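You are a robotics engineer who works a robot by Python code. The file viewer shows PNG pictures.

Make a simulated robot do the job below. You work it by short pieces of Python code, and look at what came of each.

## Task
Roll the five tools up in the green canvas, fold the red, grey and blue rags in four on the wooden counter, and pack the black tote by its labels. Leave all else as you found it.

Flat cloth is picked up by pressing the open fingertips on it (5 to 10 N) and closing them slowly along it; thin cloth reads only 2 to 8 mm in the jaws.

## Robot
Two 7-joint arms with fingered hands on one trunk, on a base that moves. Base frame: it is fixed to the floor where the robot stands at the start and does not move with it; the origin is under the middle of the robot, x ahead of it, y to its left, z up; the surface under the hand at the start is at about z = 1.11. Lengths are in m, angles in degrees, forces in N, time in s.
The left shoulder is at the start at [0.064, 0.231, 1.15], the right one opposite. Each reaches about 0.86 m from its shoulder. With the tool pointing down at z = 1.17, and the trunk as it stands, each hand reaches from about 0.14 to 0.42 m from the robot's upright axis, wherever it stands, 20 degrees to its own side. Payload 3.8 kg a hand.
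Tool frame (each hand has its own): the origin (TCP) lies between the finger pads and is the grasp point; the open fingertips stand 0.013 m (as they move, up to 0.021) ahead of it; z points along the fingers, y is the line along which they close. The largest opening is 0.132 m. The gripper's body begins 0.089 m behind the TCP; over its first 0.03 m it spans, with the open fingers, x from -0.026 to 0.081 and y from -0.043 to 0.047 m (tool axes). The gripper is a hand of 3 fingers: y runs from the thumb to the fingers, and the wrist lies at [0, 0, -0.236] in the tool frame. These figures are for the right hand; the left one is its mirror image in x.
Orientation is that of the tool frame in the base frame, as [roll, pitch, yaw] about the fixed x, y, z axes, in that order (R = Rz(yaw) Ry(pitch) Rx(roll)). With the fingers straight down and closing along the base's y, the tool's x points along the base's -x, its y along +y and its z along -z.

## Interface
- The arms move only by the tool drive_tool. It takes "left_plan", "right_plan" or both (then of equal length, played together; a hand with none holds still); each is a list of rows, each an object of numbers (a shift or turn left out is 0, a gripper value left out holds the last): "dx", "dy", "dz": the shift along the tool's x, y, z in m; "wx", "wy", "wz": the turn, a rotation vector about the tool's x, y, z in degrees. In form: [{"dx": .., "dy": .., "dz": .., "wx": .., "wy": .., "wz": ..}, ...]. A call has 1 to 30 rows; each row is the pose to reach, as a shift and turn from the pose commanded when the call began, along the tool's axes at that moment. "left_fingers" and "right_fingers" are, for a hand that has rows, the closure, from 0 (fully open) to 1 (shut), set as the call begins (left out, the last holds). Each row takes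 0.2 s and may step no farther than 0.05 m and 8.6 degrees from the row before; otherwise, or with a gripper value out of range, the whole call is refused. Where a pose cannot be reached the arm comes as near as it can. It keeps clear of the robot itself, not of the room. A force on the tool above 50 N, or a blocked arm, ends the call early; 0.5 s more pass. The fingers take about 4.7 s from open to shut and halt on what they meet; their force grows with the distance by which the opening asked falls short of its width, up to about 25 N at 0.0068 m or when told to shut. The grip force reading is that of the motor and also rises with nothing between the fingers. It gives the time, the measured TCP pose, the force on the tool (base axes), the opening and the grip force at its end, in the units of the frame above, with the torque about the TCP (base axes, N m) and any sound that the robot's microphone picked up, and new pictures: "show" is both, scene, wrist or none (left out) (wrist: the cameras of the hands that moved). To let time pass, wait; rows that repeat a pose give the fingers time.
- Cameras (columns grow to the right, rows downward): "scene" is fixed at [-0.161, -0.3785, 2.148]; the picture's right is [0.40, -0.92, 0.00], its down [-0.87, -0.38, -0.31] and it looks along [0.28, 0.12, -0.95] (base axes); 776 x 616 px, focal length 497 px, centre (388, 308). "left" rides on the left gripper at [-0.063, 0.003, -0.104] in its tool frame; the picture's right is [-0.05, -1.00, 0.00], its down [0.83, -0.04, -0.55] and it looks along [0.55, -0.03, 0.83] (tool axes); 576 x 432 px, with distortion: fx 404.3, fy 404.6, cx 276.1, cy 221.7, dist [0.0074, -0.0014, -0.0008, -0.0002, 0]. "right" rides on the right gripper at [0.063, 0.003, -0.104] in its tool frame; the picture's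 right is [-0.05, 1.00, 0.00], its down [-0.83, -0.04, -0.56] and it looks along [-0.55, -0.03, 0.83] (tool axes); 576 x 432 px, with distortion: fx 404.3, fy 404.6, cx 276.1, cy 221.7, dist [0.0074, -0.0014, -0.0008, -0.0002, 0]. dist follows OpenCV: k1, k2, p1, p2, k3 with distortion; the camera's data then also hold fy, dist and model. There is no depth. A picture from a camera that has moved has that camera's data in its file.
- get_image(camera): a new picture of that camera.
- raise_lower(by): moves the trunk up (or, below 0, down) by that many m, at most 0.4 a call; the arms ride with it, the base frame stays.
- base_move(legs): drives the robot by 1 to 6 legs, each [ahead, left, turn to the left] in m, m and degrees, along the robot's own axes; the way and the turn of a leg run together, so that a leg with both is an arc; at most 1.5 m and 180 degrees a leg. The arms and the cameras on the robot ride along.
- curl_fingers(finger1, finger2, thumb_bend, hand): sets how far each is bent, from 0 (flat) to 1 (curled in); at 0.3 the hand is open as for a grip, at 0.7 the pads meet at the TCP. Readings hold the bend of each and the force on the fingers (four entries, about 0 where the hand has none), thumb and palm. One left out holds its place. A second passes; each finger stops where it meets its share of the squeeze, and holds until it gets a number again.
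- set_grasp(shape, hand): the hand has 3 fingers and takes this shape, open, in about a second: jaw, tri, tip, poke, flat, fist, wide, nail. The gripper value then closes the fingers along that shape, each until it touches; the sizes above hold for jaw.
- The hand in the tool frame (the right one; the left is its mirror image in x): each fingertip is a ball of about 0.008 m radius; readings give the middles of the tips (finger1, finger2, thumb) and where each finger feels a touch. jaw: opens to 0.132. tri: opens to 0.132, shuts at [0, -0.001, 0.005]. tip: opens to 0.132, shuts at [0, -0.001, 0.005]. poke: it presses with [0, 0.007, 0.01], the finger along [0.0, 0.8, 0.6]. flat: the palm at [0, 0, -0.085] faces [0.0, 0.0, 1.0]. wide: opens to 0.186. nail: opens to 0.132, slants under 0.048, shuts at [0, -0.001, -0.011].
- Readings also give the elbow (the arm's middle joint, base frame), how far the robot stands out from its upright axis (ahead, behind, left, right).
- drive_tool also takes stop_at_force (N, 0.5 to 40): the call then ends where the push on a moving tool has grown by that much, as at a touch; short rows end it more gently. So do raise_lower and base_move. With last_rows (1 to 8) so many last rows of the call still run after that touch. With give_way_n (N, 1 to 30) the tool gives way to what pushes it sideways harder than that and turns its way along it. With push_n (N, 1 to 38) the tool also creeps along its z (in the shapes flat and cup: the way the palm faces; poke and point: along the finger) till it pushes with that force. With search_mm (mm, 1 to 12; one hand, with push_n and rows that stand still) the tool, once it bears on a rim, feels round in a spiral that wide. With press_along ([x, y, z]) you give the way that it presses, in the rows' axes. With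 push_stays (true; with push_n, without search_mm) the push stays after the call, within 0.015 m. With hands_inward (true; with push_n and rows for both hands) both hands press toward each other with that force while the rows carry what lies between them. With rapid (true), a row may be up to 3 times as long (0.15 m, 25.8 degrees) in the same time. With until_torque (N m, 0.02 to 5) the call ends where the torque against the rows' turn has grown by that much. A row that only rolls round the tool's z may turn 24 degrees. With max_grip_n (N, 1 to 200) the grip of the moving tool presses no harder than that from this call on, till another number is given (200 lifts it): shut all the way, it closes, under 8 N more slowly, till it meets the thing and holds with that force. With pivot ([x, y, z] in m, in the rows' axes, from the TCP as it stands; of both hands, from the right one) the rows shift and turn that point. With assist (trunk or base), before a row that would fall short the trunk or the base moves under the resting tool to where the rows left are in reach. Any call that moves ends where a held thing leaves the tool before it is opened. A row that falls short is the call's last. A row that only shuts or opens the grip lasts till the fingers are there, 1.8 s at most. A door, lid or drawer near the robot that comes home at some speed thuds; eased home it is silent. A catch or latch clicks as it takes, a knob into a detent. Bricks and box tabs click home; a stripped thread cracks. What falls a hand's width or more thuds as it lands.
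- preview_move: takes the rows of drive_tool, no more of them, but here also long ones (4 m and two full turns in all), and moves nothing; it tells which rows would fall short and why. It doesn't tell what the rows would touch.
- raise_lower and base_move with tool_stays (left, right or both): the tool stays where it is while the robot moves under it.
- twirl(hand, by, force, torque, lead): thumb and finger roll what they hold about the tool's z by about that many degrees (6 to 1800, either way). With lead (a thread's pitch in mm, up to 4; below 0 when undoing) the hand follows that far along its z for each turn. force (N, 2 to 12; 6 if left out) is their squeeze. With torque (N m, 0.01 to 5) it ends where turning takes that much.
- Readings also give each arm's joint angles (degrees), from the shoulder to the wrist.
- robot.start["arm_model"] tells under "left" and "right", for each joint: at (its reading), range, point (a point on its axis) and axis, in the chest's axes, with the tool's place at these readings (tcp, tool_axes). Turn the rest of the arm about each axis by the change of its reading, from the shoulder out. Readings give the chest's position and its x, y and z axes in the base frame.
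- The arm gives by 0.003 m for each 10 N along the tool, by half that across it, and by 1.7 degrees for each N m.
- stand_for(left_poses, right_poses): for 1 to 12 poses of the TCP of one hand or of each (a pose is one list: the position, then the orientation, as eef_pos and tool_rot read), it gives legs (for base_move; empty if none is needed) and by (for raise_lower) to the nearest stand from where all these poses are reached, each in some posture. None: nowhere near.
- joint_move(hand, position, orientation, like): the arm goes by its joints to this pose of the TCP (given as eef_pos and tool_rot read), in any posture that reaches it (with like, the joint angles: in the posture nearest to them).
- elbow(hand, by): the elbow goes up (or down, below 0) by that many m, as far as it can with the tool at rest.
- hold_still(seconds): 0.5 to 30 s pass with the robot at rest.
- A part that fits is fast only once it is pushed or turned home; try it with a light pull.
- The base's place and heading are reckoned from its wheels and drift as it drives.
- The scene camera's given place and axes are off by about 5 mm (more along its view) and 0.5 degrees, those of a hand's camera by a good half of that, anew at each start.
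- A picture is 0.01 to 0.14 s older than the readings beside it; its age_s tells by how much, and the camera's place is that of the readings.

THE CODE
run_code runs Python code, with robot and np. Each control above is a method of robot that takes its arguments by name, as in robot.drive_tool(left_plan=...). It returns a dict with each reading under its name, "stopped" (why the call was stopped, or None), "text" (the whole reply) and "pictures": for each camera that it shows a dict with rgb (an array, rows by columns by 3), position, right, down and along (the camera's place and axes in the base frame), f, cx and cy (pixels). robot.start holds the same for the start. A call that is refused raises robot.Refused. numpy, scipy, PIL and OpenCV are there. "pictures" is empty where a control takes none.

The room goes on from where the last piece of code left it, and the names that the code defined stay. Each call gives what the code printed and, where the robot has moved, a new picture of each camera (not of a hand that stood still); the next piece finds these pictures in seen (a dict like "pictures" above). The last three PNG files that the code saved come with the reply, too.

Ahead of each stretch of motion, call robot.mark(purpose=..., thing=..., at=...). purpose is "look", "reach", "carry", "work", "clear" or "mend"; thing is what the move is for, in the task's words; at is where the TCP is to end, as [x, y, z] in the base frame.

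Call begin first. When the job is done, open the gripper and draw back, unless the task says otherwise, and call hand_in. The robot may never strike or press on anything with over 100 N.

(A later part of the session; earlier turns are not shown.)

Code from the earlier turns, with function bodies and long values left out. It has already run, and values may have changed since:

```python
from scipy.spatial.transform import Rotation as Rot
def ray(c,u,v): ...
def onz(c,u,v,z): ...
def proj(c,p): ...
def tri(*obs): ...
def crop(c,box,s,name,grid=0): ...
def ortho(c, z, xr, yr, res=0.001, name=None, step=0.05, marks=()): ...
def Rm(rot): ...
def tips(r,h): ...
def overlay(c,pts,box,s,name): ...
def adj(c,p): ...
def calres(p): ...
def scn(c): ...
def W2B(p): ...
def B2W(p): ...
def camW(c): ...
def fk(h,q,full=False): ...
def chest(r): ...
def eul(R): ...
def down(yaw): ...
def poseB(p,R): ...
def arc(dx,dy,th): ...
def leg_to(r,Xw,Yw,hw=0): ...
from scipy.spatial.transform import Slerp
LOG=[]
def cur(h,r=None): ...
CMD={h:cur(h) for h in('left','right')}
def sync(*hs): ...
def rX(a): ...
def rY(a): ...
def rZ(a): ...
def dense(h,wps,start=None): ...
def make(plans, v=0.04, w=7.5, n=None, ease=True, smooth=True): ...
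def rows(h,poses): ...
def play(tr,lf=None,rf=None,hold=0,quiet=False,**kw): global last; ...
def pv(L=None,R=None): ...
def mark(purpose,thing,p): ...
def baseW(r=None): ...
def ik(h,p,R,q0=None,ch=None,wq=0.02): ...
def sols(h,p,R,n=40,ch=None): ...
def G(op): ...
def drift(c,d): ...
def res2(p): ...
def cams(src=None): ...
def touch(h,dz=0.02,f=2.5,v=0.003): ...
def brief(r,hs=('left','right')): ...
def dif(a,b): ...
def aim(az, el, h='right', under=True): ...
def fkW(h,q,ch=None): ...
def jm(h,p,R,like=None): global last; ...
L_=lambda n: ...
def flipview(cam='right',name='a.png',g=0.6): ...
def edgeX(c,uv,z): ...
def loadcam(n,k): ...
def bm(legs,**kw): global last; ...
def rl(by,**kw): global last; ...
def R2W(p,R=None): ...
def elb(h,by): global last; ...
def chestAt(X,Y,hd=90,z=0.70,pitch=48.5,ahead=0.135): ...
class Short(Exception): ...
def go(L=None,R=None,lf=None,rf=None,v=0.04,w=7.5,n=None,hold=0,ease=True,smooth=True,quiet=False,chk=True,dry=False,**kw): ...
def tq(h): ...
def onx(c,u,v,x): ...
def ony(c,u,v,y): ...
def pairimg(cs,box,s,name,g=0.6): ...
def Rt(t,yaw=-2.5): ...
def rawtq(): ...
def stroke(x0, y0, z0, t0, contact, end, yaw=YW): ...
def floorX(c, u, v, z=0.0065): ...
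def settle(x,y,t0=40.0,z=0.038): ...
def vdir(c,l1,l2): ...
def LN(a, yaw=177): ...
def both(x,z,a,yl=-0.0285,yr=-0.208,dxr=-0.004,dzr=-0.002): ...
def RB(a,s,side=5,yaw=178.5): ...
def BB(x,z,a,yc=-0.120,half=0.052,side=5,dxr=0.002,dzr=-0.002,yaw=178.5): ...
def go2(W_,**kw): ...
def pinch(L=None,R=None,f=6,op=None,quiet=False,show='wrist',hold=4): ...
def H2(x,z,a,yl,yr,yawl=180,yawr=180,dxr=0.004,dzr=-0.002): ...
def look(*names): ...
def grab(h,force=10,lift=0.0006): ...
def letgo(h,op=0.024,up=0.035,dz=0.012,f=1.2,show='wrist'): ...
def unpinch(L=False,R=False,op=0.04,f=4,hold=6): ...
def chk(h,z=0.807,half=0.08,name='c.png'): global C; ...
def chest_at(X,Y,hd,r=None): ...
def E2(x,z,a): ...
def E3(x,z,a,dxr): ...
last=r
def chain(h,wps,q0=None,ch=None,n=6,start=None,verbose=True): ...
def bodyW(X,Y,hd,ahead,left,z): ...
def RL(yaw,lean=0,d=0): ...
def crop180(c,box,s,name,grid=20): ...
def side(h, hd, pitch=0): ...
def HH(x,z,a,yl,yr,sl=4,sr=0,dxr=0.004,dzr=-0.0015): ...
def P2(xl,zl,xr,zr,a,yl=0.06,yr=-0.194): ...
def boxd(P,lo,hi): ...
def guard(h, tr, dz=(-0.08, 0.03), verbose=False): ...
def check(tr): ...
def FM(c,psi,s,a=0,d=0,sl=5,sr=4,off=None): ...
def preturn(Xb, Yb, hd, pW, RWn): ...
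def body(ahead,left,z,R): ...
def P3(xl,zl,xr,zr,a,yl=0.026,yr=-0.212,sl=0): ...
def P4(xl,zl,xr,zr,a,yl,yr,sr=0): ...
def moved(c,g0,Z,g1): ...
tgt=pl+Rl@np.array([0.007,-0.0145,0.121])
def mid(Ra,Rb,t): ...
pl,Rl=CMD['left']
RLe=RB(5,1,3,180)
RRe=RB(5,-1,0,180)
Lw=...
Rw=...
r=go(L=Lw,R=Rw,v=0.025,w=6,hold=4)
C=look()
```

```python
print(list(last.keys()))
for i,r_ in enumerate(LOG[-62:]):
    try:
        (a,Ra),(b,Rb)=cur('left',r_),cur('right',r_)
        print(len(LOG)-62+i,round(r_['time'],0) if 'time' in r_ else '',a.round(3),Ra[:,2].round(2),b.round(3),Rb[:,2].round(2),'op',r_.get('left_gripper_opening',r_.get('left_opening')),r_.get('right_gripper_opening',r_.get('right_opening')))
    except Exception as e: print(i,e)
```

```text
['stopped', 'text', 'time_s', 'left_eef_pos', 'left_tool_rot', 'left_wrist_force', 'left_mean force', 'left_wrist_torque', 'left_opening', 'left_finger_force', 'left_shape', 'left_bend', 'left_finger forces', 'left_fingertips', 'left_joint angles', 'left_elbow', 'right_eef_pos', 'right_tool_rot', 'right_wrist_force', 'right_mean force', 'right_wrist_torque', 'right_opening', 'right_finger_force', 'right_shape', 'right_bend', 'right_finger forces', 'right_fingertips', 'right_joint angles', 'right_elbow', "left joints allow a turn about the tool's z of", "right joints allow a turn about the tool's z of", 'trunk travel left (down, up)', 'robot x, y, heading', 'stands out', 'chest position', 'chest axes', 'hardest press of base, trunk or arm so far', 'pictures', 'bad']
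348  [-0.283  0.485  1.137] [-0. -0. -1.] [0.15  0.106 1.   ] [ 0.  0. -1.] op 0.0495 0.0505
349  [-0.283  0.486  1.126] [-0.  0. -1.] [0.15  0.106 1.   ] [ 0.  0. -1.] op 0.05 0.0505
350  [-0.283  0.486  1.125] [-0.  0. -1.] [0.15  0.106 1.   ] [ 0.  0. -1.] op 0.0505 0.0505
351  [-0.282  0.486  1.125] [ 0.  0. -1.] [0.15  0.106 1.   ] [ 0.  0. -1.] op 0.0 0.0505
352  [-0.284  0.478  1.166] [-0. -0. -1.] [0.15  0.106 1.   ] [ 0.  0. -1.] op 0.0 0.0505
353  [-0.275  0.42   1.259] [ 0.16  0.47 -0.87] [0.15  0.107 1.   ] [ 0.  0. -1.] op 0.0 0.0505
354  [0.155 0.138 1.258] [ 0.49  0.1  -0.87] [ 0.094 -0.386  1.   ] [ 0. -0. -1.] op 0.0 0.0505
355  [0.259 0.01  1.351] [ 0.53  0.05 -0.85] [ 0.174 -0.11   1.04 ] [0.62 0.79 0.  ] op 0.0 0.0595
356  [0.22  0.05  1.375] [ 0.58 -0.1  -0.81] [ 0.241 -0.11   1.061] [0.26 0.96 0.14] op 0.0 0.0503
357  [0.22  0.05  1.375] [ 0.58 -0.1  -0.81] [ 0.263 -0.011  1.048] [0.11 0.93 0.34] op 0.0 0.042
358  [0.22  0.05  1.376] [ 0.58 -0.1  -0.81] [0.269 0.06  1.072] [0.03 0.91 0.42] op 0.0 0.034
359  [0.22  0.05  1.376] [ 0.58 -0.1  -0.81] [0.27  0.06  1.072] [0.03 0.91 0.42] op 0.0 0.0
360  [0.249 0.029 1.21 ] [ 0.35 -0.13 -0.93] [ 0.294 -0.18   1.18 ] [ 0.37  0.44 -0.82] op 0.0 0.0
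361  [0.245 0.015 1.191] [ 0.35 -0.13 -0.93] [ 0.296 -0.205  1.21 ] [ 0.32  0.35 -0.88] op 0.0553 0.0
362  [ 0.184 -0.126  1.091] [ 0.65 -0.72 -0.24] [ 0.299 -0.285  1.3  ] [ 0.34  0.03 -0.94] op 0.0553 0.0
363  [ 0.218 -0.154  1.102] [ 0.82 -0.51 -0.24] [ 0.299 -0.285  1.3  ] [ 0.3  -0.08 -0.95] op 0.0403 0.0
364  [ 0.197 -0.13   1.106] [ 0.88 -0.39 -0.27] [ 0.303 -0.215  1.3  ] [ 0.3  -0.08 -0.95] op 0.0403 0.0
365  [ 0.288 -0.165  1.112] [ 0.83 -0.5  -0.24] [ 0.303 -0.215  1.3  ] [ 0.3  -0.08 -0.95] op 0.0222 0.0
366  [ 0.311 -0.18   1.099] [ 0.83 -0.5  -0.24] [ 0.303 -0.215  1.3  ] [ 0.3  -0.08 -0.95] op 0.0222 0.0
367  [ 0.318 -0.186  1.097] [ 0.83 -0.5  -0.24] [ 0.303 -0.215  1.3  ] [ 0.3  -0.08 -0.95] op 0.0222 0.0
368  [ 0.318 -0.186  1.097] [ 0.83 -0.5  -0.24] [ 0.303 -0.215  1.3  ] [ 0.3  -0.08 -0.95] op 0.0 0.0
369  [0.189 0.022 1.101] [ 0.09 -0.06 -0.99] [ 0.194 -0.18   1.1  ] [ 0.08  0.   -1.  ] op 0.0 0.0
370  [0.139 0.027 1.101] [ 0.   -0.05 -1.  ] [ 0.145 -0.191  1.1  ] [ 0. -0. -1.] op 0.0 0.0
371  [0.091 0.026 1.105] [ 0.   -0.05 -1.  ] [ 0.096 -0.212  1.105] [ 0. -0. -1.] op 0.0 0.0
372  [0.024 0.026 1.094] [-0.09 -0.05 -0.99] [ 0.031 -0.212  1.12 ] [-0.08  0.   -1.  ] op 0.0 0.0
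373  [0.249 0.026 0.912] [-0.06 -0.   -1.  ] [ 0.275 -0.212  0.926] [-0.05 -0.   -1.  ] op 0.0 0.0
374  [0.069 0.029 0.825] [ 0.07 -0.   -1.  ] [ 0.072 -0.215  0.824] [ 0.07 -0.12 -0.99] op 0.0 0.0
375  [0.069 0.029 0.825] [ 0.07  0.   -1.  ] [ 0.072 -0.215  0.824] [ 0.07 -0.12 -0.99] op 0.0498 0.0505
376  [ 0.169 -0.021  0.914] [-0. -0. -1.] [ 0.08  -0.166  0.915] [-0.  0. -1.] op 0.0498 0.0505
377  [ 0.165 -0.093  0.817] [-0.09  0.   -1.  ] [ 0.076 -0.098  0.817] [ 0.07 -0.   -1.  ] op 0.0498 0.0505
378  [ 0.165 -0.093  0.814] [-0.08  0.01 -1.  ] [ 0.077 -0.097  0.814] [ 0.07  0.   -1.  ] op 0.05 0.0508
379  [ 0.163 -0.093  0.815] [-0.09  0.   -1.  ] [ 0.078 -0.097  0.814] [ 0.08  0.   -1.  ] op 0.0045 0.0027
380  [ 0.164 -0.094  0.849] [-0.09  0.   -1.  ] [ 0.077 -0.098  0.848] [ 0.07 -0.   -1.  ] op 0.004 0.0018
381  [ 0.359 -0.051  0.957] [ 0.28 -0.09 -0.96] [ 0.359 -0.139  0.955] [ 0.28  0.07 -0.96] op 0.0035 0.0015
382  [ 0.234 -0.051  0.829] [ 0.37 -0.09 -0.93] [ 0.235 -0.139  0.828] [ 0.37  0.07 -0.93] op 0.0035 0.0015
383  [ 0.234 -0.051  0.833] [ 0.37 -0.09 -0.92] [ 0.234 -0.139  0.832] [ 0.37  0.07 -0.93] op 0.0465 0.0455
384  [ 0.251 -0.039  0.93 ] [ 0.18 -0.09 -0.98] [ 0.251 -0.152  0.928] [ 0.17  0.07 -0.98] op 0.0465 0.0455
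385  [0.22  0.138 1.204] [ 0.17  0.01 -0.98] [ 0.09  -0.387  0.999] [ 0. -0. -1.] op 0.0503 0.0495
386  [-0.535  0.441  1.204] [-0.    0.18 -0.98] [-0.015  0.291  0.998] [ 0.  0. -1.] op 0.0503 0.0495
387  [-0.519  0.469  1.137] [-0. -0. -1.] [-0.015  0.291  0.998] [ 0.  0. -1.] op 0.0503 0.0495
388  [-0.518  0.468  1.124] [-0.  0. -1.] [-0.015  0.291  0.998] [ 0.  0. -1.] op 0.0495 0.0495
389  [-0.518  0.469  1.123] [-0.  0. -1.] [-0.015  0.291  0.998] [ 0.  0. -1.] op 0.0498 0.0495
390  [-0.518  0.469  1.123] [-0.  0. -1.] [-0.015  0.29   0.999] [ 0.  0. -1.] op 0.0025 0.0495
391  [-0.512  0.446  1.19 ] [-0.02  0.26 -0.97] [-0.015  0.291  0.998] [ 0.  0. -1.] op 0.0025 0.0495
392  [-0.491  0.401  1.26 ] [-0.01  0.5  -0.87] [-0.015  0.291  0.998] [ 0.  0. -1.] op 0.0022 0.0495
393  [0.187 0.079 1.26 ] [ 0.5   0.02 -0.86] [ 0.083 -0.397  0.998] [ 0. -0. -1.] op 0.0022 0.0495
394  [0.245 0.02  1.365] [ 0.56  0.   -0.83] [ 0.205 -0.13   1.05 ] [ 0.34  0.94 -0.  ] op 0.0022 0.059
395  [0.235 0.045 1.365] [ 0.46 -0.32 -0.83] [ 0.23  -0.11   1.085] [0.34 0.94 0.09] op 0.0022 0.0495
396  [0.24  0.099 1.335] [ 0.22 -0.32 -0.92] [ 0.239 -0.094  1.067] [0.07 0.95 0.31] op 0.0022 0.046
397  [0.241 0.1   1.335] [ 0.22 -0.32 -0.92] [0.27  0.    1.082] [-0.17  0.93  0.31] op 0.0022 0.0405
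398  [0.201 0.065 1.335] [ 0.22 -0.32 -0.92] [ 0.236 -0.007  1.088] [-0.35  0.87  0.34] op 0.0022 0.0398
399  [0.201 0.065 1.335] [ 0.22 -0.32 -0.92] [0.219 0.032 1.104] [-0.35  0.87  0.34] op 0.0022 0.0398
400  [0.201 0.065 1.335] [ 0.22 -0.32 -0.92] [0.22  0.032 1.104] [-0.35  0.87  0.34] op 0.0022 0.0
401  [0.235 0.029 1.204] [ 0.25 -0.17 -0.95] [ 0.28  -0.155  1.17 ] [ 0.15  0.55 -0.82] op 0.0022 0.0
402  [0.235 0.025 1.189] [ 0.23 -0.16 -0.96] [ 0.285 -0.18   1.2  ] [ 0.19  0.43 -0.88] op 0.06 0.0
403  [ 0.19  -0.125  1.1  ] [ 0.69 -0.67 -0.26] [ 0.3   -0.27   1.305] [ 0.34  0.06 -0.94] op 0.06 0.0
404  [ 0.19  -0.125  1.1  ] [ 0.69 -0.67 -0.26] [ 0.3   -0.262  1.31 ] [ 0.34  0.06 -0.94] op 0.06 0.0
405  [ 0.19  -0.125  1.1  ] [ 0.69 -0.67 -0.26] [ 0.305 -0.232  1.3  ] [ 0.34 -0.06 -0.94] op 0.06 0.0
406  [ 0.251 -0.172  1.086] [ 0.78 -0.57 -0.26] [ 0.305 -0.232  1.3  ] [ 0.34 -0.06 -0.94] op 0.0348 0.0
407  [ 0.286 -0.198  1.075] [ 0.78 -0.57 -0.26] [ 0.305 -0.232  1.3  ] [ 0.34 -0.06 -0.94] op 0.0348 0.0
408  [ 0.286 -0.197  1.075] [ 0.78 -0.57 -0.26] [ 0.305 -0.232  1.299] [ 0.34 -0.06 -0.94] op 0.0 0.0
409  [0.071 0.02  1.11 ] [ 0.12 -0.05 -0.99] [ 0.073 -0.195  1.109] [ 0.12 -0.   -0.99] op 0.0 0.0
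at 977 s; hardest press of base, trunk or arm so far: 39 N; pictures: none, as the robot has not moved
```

```python
r=go(L=[(np.array([0.03,0.034,1.105]),RB(0,1,3,180))],R=[(np.array([0.034,-0.206,1.104]),RB(0,-1,0,180))],v=0.012,hold=4,stop_at_force=2.0)
C=look()
print(r['left_wrist_force'],r['right_wrist_force'])
crop(C['scene'],(330,430,560,616),4,'a.png',20)
```

```text
t=980.7 hardest press of base, trunk or arm so far: 39 N
  L p=[0.0304 0.0338 1.1053] z=[-0.   -0.05 -1.  ] y=[-1. -0.  0.] F=[0.5 0.2 0.3] open=0.0000 grip=25.2 ff=[0.0, 0.0, 0.0, 0.1, 0.0] q=[116, 73, -51, 126, -56, 103, 90]
  R p=[ 0.0347 -0.2061  1.1038] z=[-0.  0. -1.] y=[-1.  0.  0.] F=[-0.1  1.  -1.9] open=0.0000 grip=24.7 ff=[0.0, 0.1, 0.1, 0.0, 0.0] q=[148, 64, -90, 119, -51, 85, 79]
[0.1, -0.5, 0.3] [1.0, 0.0, -1.9]
at 981 s; hardest press of base, trunk or arm so far: 39 N; pictures: scene, right, left, a.png
```

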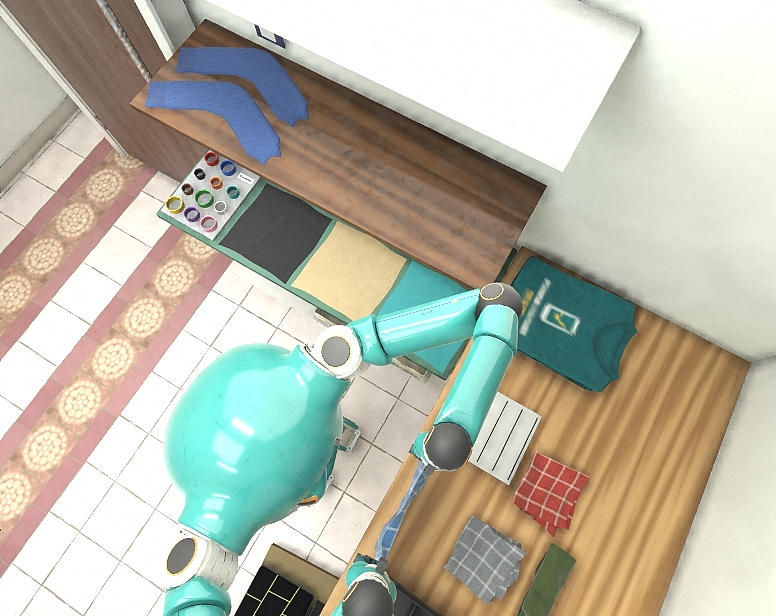

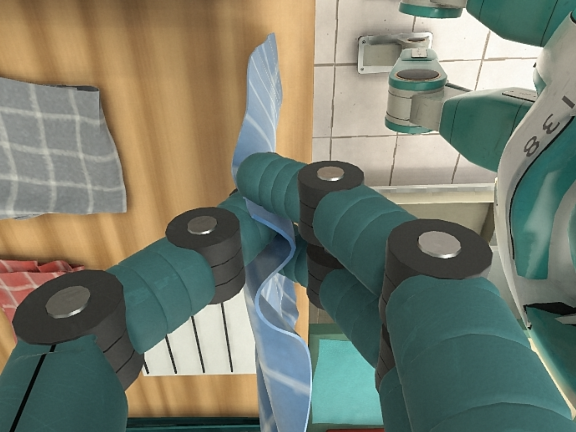

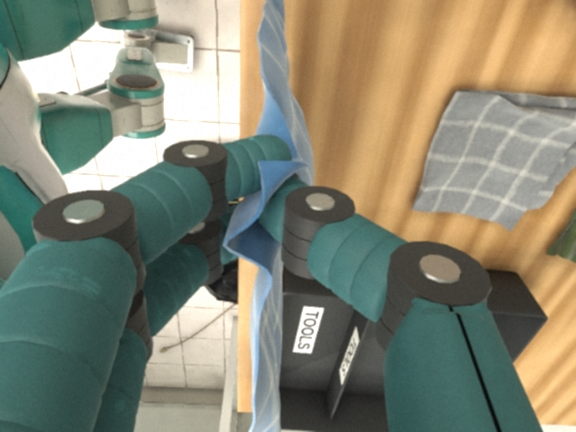

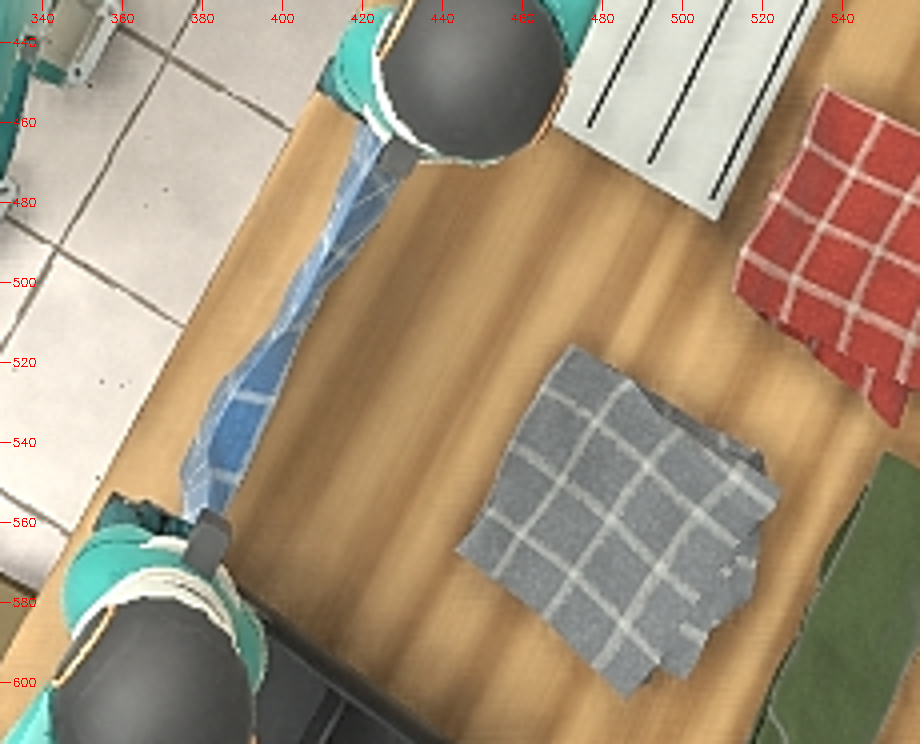

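```python
for z in (0.82,0.835,0.85): print(z,onz(C['right'],274,34,z).round(3),onz(C['left'],273,0,z).round(3))
yl,yr=0.040,-0.208
W_=[P4(0.032,1.075,0.036,1.074,0,yl,yr),P4(0.075,1.04,0.079,1.039,-4,yl,yr),P4(0.16,0.975,0.164,0.974,-5,yl,yr),P4(0.235,0.922,0.239,0.921,-4,yl,yr)]
chain('left',[w[0] for w in W_]);chain('right',[w[1] for w in W_])
go2(W_,v=0.02,dry=True)
```

```text
0.82 [ 0.036 -0.207  0.82 ] [0.026 0.047 0.82 ]
0.835 [ 0.036 -0.21   0.835] [0.026 0.049 0.835]
0.85 [ 0.035 -0.212  0.85 ] [0.027 0.052 0.85 ]
[0.032 0.04  1.075] err 0.0 [113.  73. -53. 129. -60. 102.  90.] marg 13.0 elbow [0.01 0.33 1.23] wrist [0.03 0.04 1.31]
[0.075 0.04  1.04 ] err 0.0 [108.  70. -57. 121. -66. 102.  82.] marg 13.0 elbow [0.02 0.32 1.21] wrist [0.09 0.04 1.28]
[0.16  0.04  0.975] err 0.0 [102.  64. -63. 106. -78.  99.  69.] marg 16.0 elbow [0.04 0.3  1.17] wrist [0.18 0.04 1.21]
[0.235 0.04  0.922] err 0.0 [ 99.  56. -67.  89. -86.  95.  57.] marg 20.0 elbow [0.06 0.27 1.14] wrist [0.25 0.04 1.16]
[ 0.036 -0.208  1.074] err 0.0 [145.  64. -92. 122. -54.  81.  81.] marg 22.0 elbow [-0.04 -0.5   1.34] wrist [ 0.04 -0.21  1.31]
[ 0.079 -0.208  1.039] err 0.0 [139.  60. -95. 114. -57.  81.  74.] marg 30.0 elbow [-0.01 -0.49  1.31] wrist [ 0.1  -0.21  1.27]
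[ 0.164 -0.208  0.974] err 0.0 [129.  52. -99.  97. -62.  78.  63.] marg 37.0 elbow [ 0.03 -0.46  1.27] wrist [ 0.18 -0.21  1.21]
[ 0.239 -0.208  0.921] err 0.0 [ 122.   44. -100.   78.  -65.   77.   52.] marg 38.0 elbow [ 0.06 -0.42  1.23] wrist [ 0.26 -0.21  1.16]
dry True 16
at 981 s; hardest press of base, trunk or arm so far: 39 N; pictures: scene
```

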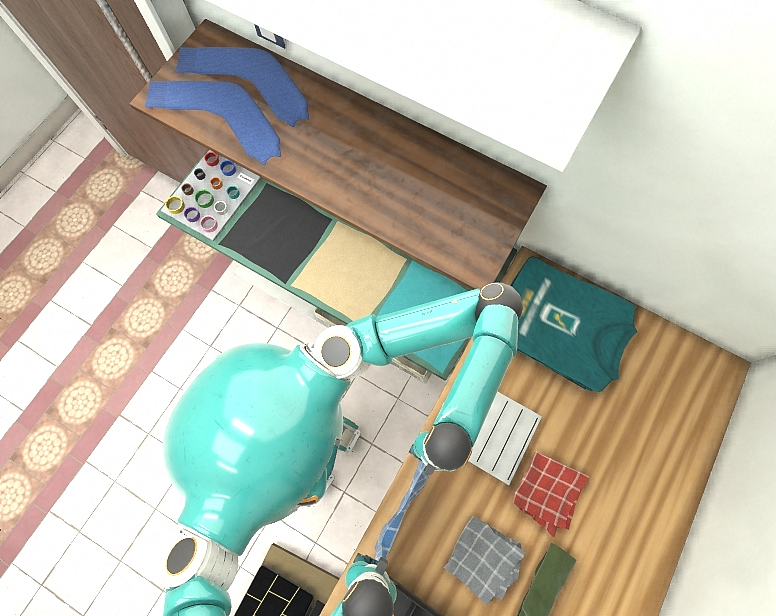

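```python
W_=[P4(0.028,1.08,0.030,1.079,0,yl,yr),P4(0.068,1.04,0.070,1.039,-4,yl,yr),P4(0.155,0.975,0.158,0.974,-5,yl,yr),P4(0.232,0.92,0.236,0.919,-4,yl,yr)]
mark('work','blue rag',W_[-1][0][0])
r=go2(W_,v=0.02,hold=2)
C=look()
ortho(C['scene'],0.802,(-0.02,0.42),(-0.28,0.12),0.0005,'a.png',step=0.05)
```

```text
t=984.8 hardest press of base, trunk or arm so far: 39 N
  L p=[0.2317 0.0396 0.919 ] z=[-0.07 -0.   -1.  ] y=[-1.   -0.    0.07] F=[0.4 0.  0.4] open=0.0000 grip=24.7 ff=[0.1, 0.0, 0.0, 0.0, 0.0] q=[98, 56, -67, 89, -86, 95, 58]
  R p=[ 0.2353 -0.2077  0.9186] z=[-0.07  0.   -1.  ] y=[-1.    0.    0.07] F=[-0.2  0.8 -1.9] open=0.0000 grip=25.0 ff=[0.0, 0.1, 0.1, 0.0, 0.0] q=[121, 44, -99, 80, -66, 77, 53]
at 985 s; hardest press of base, trunk or arm so far: 39 N; pictures: scene, right, left, a.png
```

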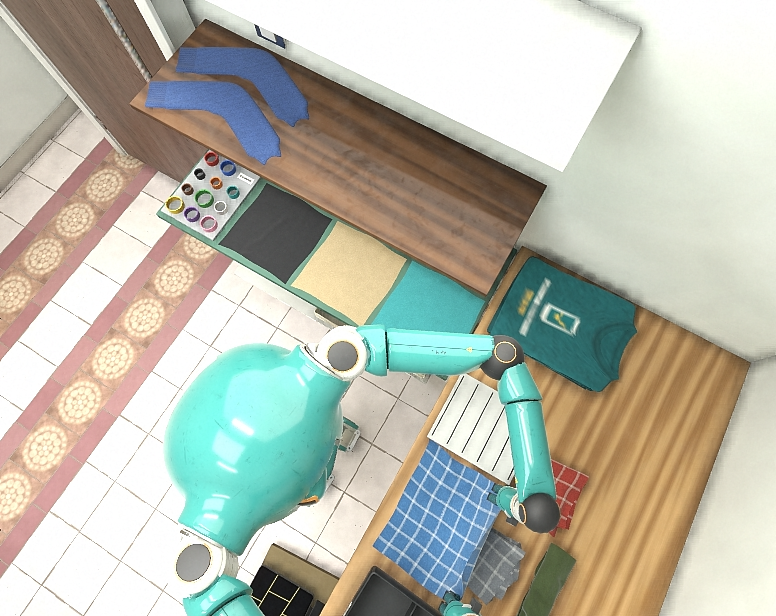

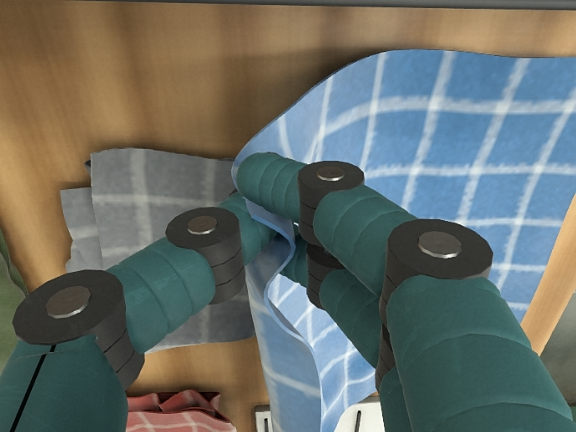

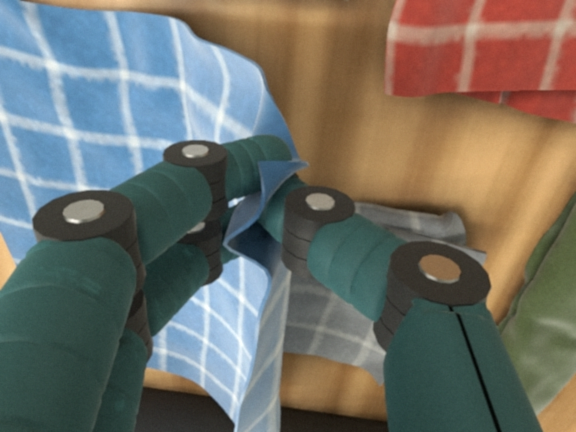

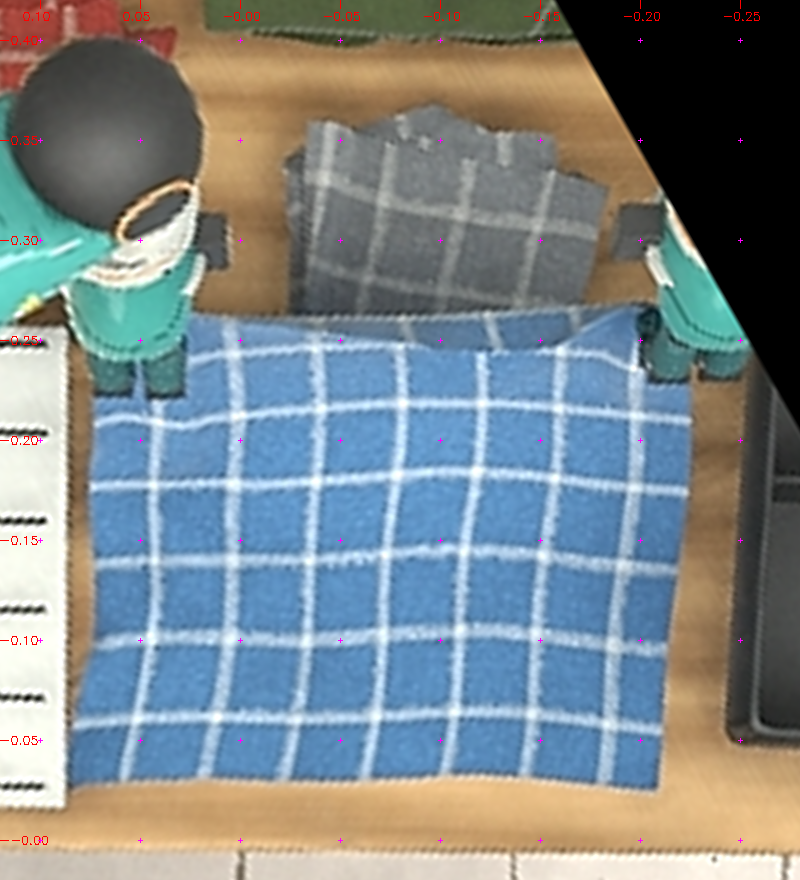

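```python
W_=[P4(0.17,0.918,0.174,0.917,0,0.046,-0.201),P4(0.11,0.898,0.113,0.897,3,0.052,-0.195,1),P4(0.068,0.86,0.070,0.859,5,0.056,-0.191,3),P4(0.049,0.827,0.050,0.826,5,0.057,-0.190,4)]
chain('left',[w[0] for w in W_]);chain('right',[w[1] for w in W_])
mark('work','blue rag',W_[-1][0][0])
r=go2(W_,v=0.018,hold=1,show='wrist')
C=look()
ortho(C['scene'],0.802,(-0.02,0.32),(-0.28,0.12),0.0005,'a.png',step=0.05)
```

```text
[0.17  0.046 0.918] err 0.0 [ 96.  64. -66. 110. -88.  92.  70.] marg 23.0 elbow [0.04 0.31 1.14] wrist [0.17 0.05 1.15]
[0.11  0.052 0.898] err 0.0 [ 92.  70. -66. 127. -92.  88.  80.] marg 17.0 elbow [0.02 0.34 1.14] wrist [0.1  0.05 1.13]
[0.068 0.056 0.86 ] err 0.0 [  87.   71.  -69.  137. -101.   85.   88.] marg 7.0 elbow [0.01 0.35 1.12] wrist [0.05 0.06 1.1 ]
[0.049 0.057 0.827] err 0.0 [  82.   70.  -72.  139. -108.   84.   92.] marg 5.0 elbow [0.01 0.35 1.1 ] wrist [0.03 0.06 1.06]
[ 0.174 -0.201  0.917] err 0.0 [ 125.   50. -101.  101.  -72.   70.   68.] marg 43.0 elbow [ 0.04 -0.45  1.25] wrist [ 0.17 -0.2   1.15]
[ 0.113 -0.195  0.897] err 0.0 [ 126.   53. -103.  117.  -81.   64.   83.] marg 27.0 elbow [ 0.03 -0.46  1.25] wrist [ 0.1  -0.2   1.13]
[ 0.07  -0.191  0.859] err 0.0 [ 123.   52. -106.  127.  -94.   58.   97.] marg 17.0 elbow [ 0.04 -0.47  1.24] wrist [ 0.05 -0.2   1.09]
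[ 0.05  -0.19   0.826] err 0.0 [ 119.   50. -108.  130. -102.   57.  104.] marg 14.0 elbow [ 0.05 -0.46  1.21] wrist [ 0.03 -0.21  1.06]
GUARD left {'wall shelf': (-0.004, 13, array([0.01, 0.35, 1.1 ]))}
Traceback (most recent call last):
  File "code345", line 4, in <module>
    r=go2(W_,v=0.018,hold=1,show='wrist')
  File "code133", line 4, in go2
    def go2(W_,**kw): return go(L=[w[0] for w in W_],R=[w[1] for w in W_],**kw)
                             ~~^^^^^^^^^^^^^^^^^^^^^^^^^^^^^^^^^^^^^^^^^^^^^^^^
  File "code65", line 15, in go
    if chk and len(next(iter(tr.values())))>2 and not check(tr): raise Short()
                                                                 ^^^^^^^^^^^^^
Short
at 985 s; hardest press of base, trunk or arm so far: 39 N; pictures: scene
```

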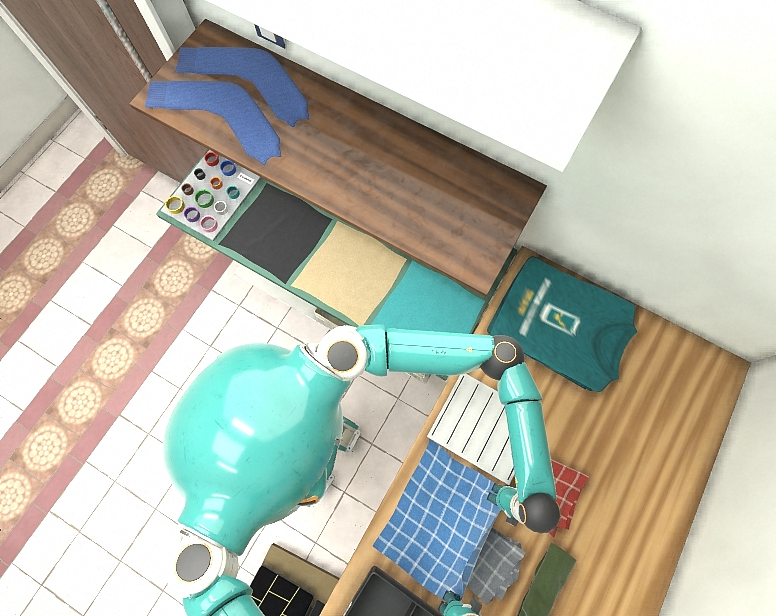

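```python
print(last['stands out'])
r=elb('left',0.08)
chain('left',[w[0] for w in W_])
print(go2(W_,v=0.018,dry=True))
```

```text
[0.61, 0.28, 0.46, 0.38]
t=986.4 hardest press of base, trunk or arm so far: 39 N
  L p=[0.2324 0.0398 0.9193] z=[-0.07 -0.   -1.  ] y=[-1.   -0.    0.07] F=[0.5 0.2 0.1] open=0.0000 grip=25.1 ff=[0.0, 0.0, 0.0, 0.0, 0.1] q=[118, 59, -96, 90, -70, 78, 54]
elbow [0.058 0.262 1.218] [0.61, 0.28, 0.46, 0.38]
[0.17  0.046 0.918] err 0.0 [120.  67. -98. 111. -77.  73.  67.] marg 33.0 elbow [0.03 0.3  1.23] wrist [0.17 0.05 1.15]
[0.11  0.052 0.898] err 0.0 [ 120.   72. -100.  127.  -85.   69.   80.] marg 17.0 elbow [0.02 0.32 1.23] wrist [0.1  0.05 1.13]
[0.068 0.056 0.86 ] err 0.0 [ 116.   72. -103.  137.  -98.   66.   92.] marg 7.0 elbow [0.02 0.33 1.22] wrist [0.05 0.06 1.1 ]
[0.049 0.057 0.827] err 0.0 [ 111.   70. -105.  139. -106.   65.   98.] marg 5.0 elbow [0.02 0.32 1.2 ] wrist [0.03 0.06 1.06]
dry True 14
True
at 987 s; hardest press of base, trunk or arm so far: 39 N; pictures: scene
```

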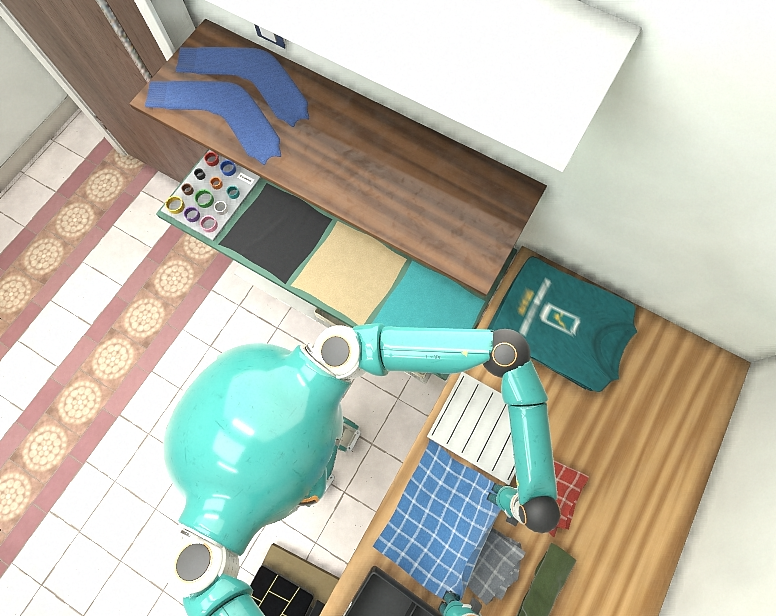

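```python
r=go2(W_,v=0.018,hold=1,show='wrist')
print(B2W(r['left_elbow']).round(3))
C=look()
ortho(C['scene'],0.802,(-0.02,0.32),(-0.28,0.12),0.0005,'a.png',step=0.05)
```

```text
t=990.0 hardest press of base, trunk or arm so far: 39 N
  L p=[0.0486 0.0565 0.8268] z=[ 0.09  0.   -1.  ] y=[-1.   -0.   -0.09] F=[0.5 0.3 0.4] open=0.0000 grip=25.3 ff=[0.0, 0.0, 0.1, 0.0, 0.1] q=[110, 70, -104, 139, -106, 65, 98]
  R p=[ 0.0495 -0.1906  0.8262] z=[ 0.09  0.06 -0.99] y=[-1.    0.   -0.09] F=[-0.4  0.8 -2.1] open=0.0000 grip=24.7 ff=[0.0, 0.1, 0.0, 0.1, 0.0] q=[122, 50, -110, 130, -102, 55, 105]
[0.024 0.325 1.194]
at 990 s; hardest press of base, trunk or arm so far: 39 N; pictures: scene, right, left, a.png
```

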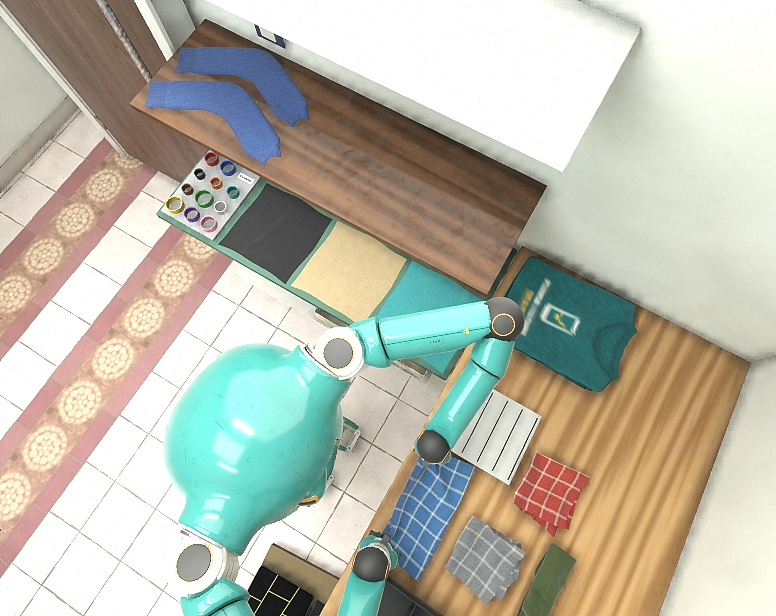

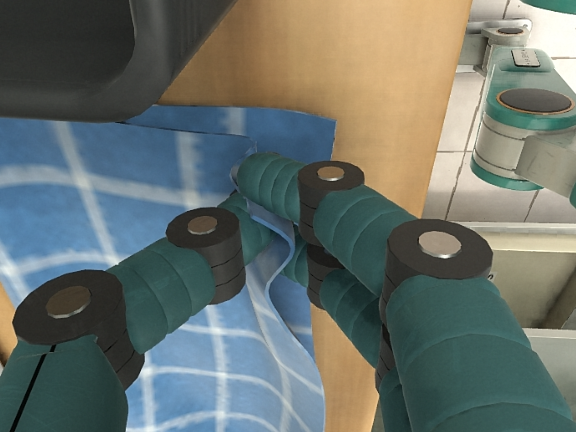

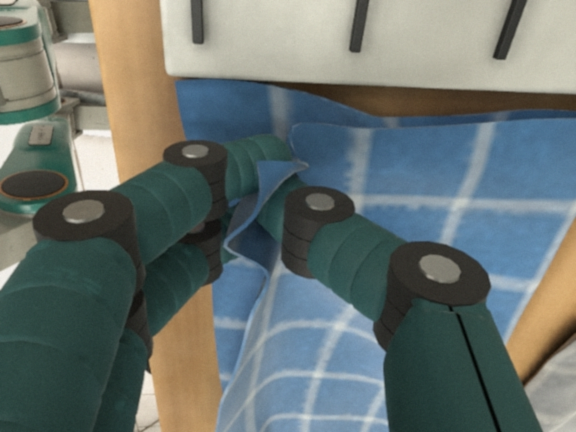

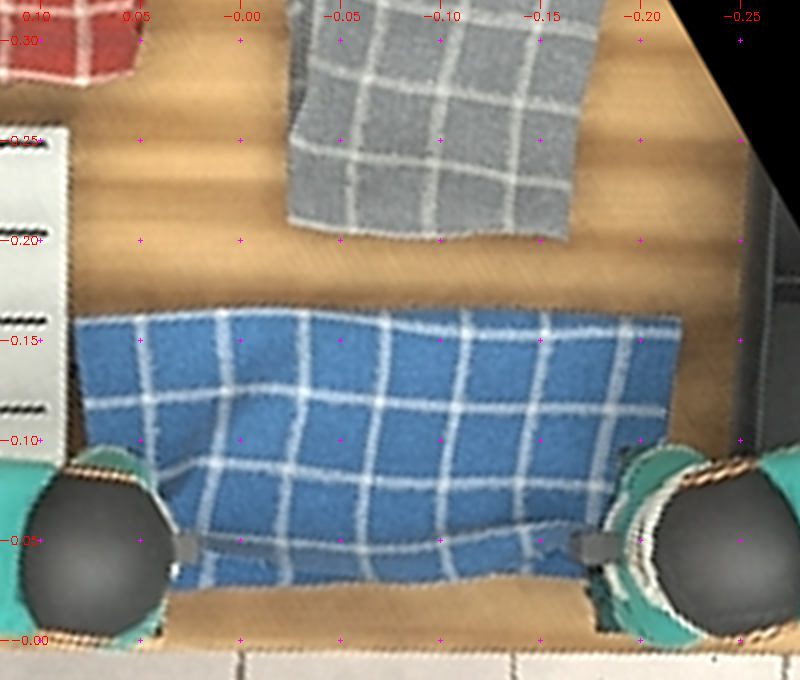

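```python
mark('clear','blue rag',[0.14,0.0,0.915])
r=go(L=[None],R=[None],lf=G(0.05),rf=G(0.05),n=1,hold=5,quiet=True)
Lw=[(np.array([0.052,0.056,0.865]),RB(3,1,0,178)),(np.array([0.145,0.0,0.915]),RL(115,0))]
Rw=[(np.array([0.052,-0.187,0.865]),RB(3,-1,2,178)),(np.array([0.056,-0.14,0.915]),RL(115,0))]
chain('left',Lw);chain('right',Rw)
r=go(L=Lw,R=Rw,v=0.02,show='wrist')
C=look()
ortho(C['scene'],0.804,(-0.02,0.32),(-0.28,0.12),0.0005,'a.png',step=0.05)
ortho(C['left'],0.804,(-0.02,0.22),(-0.26,0.12),0.0005,'b.png',step=0.05)
ortho(C['right'],0.804,(-0.02,0.22),(-0.26,0.12),0.0005,'c.png',step=0.05)
```

```text
[0.052 0.056 0.865] err 0.0 [ 116.   73. -101.  139.  -95.   67.   90.] marg 5.0 elbow [0.01 0.33 1.22] wrist [0.04 0.06 1.1 ]
[0.145 0.    0.915] err 0.0 [119.  61. -94. 113. -79.  74.  12.] marg 31.0 elbow [0.05 0.27 1.23] wrist [ 0.15 -0.    1.15]
[ 0.052 -0.187  0.865] err 0.0 [ 126.   51. -107.  129.  -90.   58.  101.] marg 15.0 elbow [ 0.04 -0.45  1.25] wrist [ 0.04 -0.19  1.1 ]
[ 0.056 -0.14   0.915] err 0.0 [ 134.   44. -103.  120.  -73.   62.  158.] marg 14.0 elbow [ 0.04 -0.41  1.28] wrist [ 0.06 -0.14  1.15]
t=994.8 hardest press of base, trunk or arm so far: 39 N
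  L p=[ 0.1453 -0.0003  0.9145] z=[-0.01  0.   -1.  ] y=[-0.42  0.91  0.  ] F=[0.5 0.2 0.3] open=0.0510 grip=0.1 ff=[0.1, 0.0, 0.1, 0.1, 0.0] q=[119, 61, -95, 113, -78, 74, 11]
  R p=[ 0.0554 -0.1399  0.9147] z=[-0.  0. -1.] y=[-0.42  0.91  0.  ] F=[-0.5  0.8 -2. ] open=0.0500 grip=0.0 ff=[0.0, 0.0, 0.0, 0.1, 0.1] q=[134, 44, -104, 120, -73, 61, 158]
at 995 s; hardest press of base, trunk or arm so far: 39 N; pictures: scene, right, left, a.png, b.png, c.png
```

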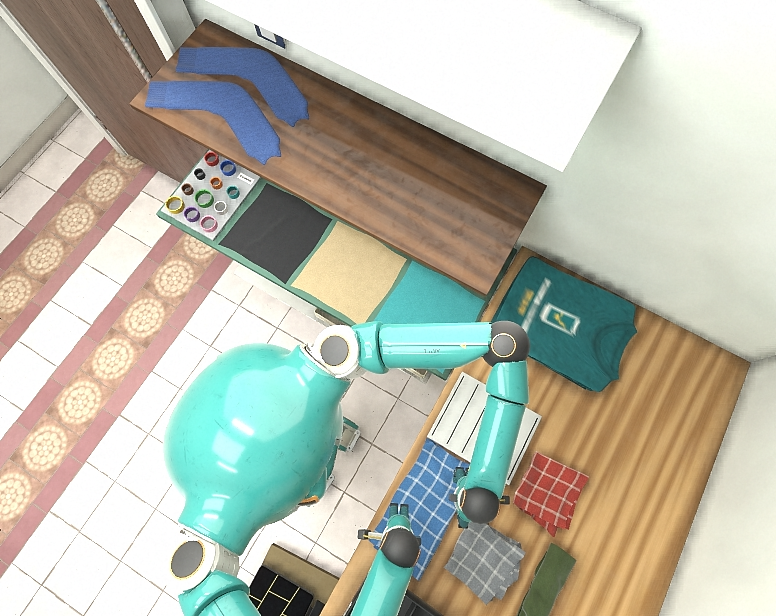

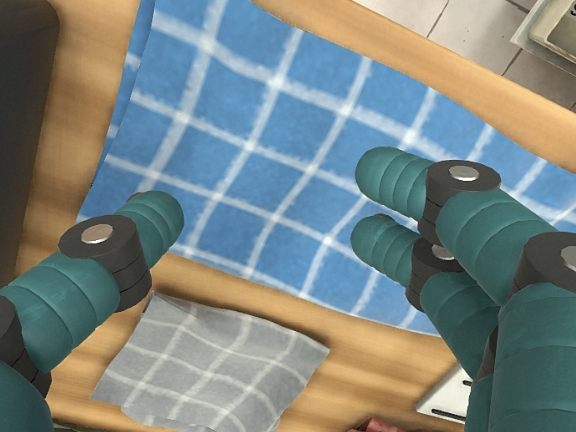

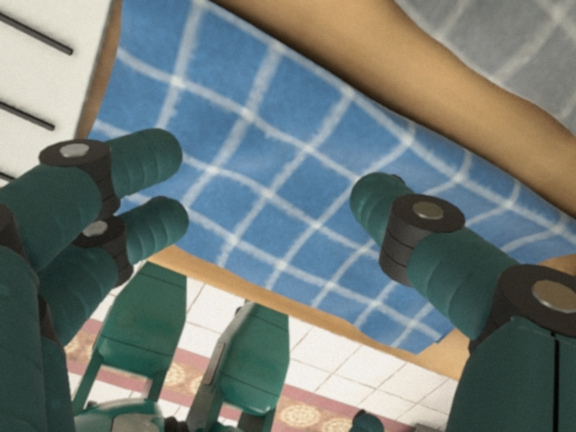

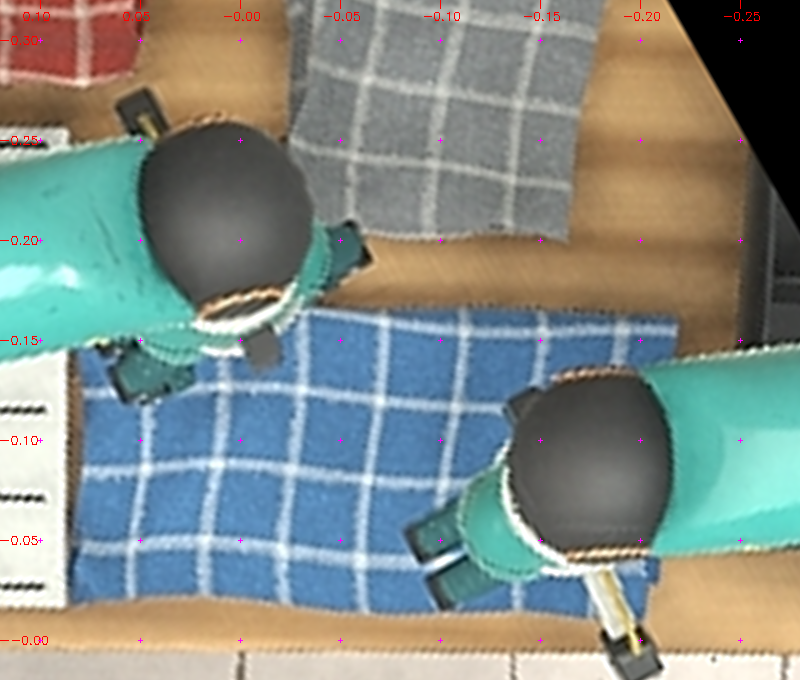

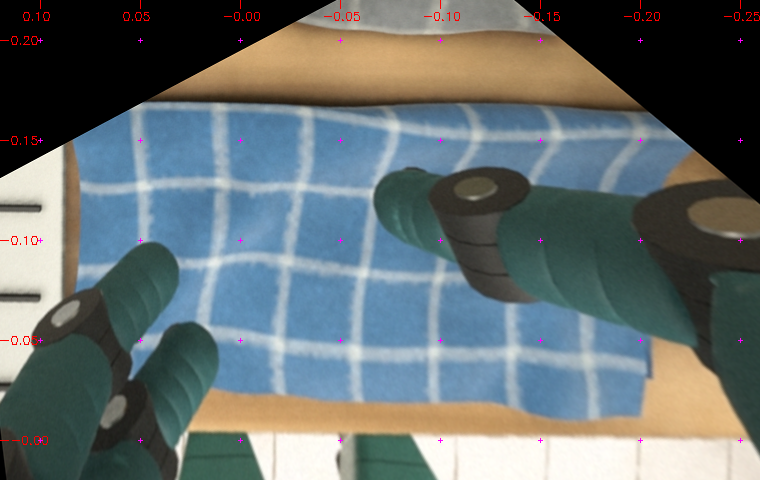

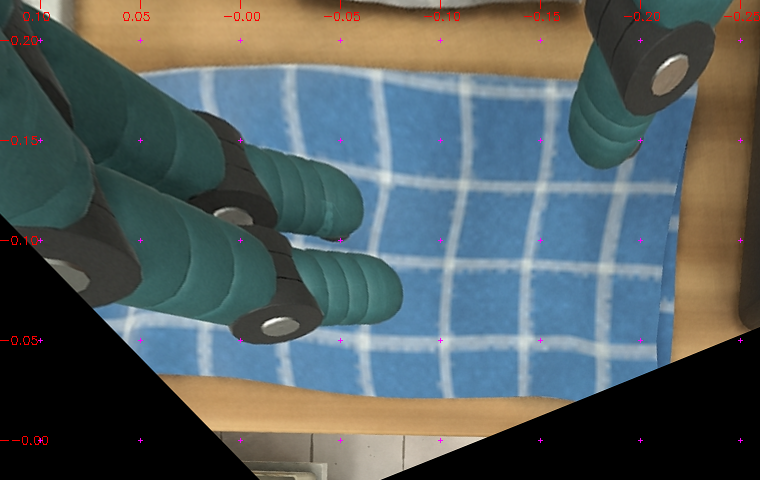

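```python
PL=(np.array([0.146,-0.069,0.818]),RL(90,-5)); PR=(np.array([0.058,-0.067,0.817]),RL(90,4))
Lw=[(PL[0]+[0.004,0.006,0.04],RL(92,-5)),PL]; Rw=[(PR[0]+[-0.004,-0.008,0.04],RL(92,4)),PR]
chain('left',Lw);chain('right',Rw)
mark('reach','blue rag',PL[0])
r=go(L=Lw,R=Rw,v=0.018,show='wrist')
chk('left',0.804,0.09,'a.png'); chk('right',0.804,0.09,'b.png')
```

```text
[ 0.15  -0.063  0.858] err 0.0 [113.  47. -94. 101. -78.  72. -11.] marg 43.0 elbow [0.08 0.21 1.19] wrist [ 0.17 -0.06  1.09]
[ 0.146 -0.069  0.818] err 0.0 [110.  44. -96. 100. -82.  69. -12.] marg 44.0 elbow [0.09 0.2  1.16] wrist [ 0.17 -0.07  1.05]
[ 0.054 -0.075  0.857] err 0.0 [ 157.   13. -132.  112.  -46.   26.  170.] marg 2.0 elbow [-0.02 -0.22  1.35] wrist [ 0.04 -0.08  1.09]
[ 0.058 -0.067  0.817] err 0.0 [ 155.    6. -136.  108.  -42.   21.  170.] marg 2.0 elbow [-0.02 -0.19  1.32] wrist [ 0.04 -0.07  1.05]
t=997.0 hardest press of base, trunk or arm so far: 39 N
  L p=[ 0.1457 -0.0689  0.818 ] z=[-0.09 -0.   -1.  ] y=[-0.  1. -0.] F=[0.5 0.4 0.5] open=0.0510 grip=0.0 ff=[0.0, 0.1, 0.0, 0.0, 0.1] q=[111, 44, -97, 100, -81, 69, -12]
  R p=[ 0.0575 -0.0674  0.8165] z=[ 0.07 -0.   -1.  ] y=[-0.  1. -0.] F=[-0.4  0.7 -2. ] open=0.0500 grip=0.0 ff=[0.1, 0.0, 0.0, 0.0, 0.0] q=[154, 6, -135, 109, -45, 22, 172]
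[array([ 0.1574, -0.0356,  0.8121]), array([ 0.1329, -0.0359,  0.8139]), array([ 0.1449, -0.1027,  0.8142])]
[array([ 0.0462, -0.0345,  0.8101]), array([ 0.0693, -0.0348,  0.8118]), array([ 0.0574, -0.1015,  0.8127])]
at 997 s; hardest press of base, trunk or arm so far: 39 N; pictures: scene, right, left, a.png, b.png
```

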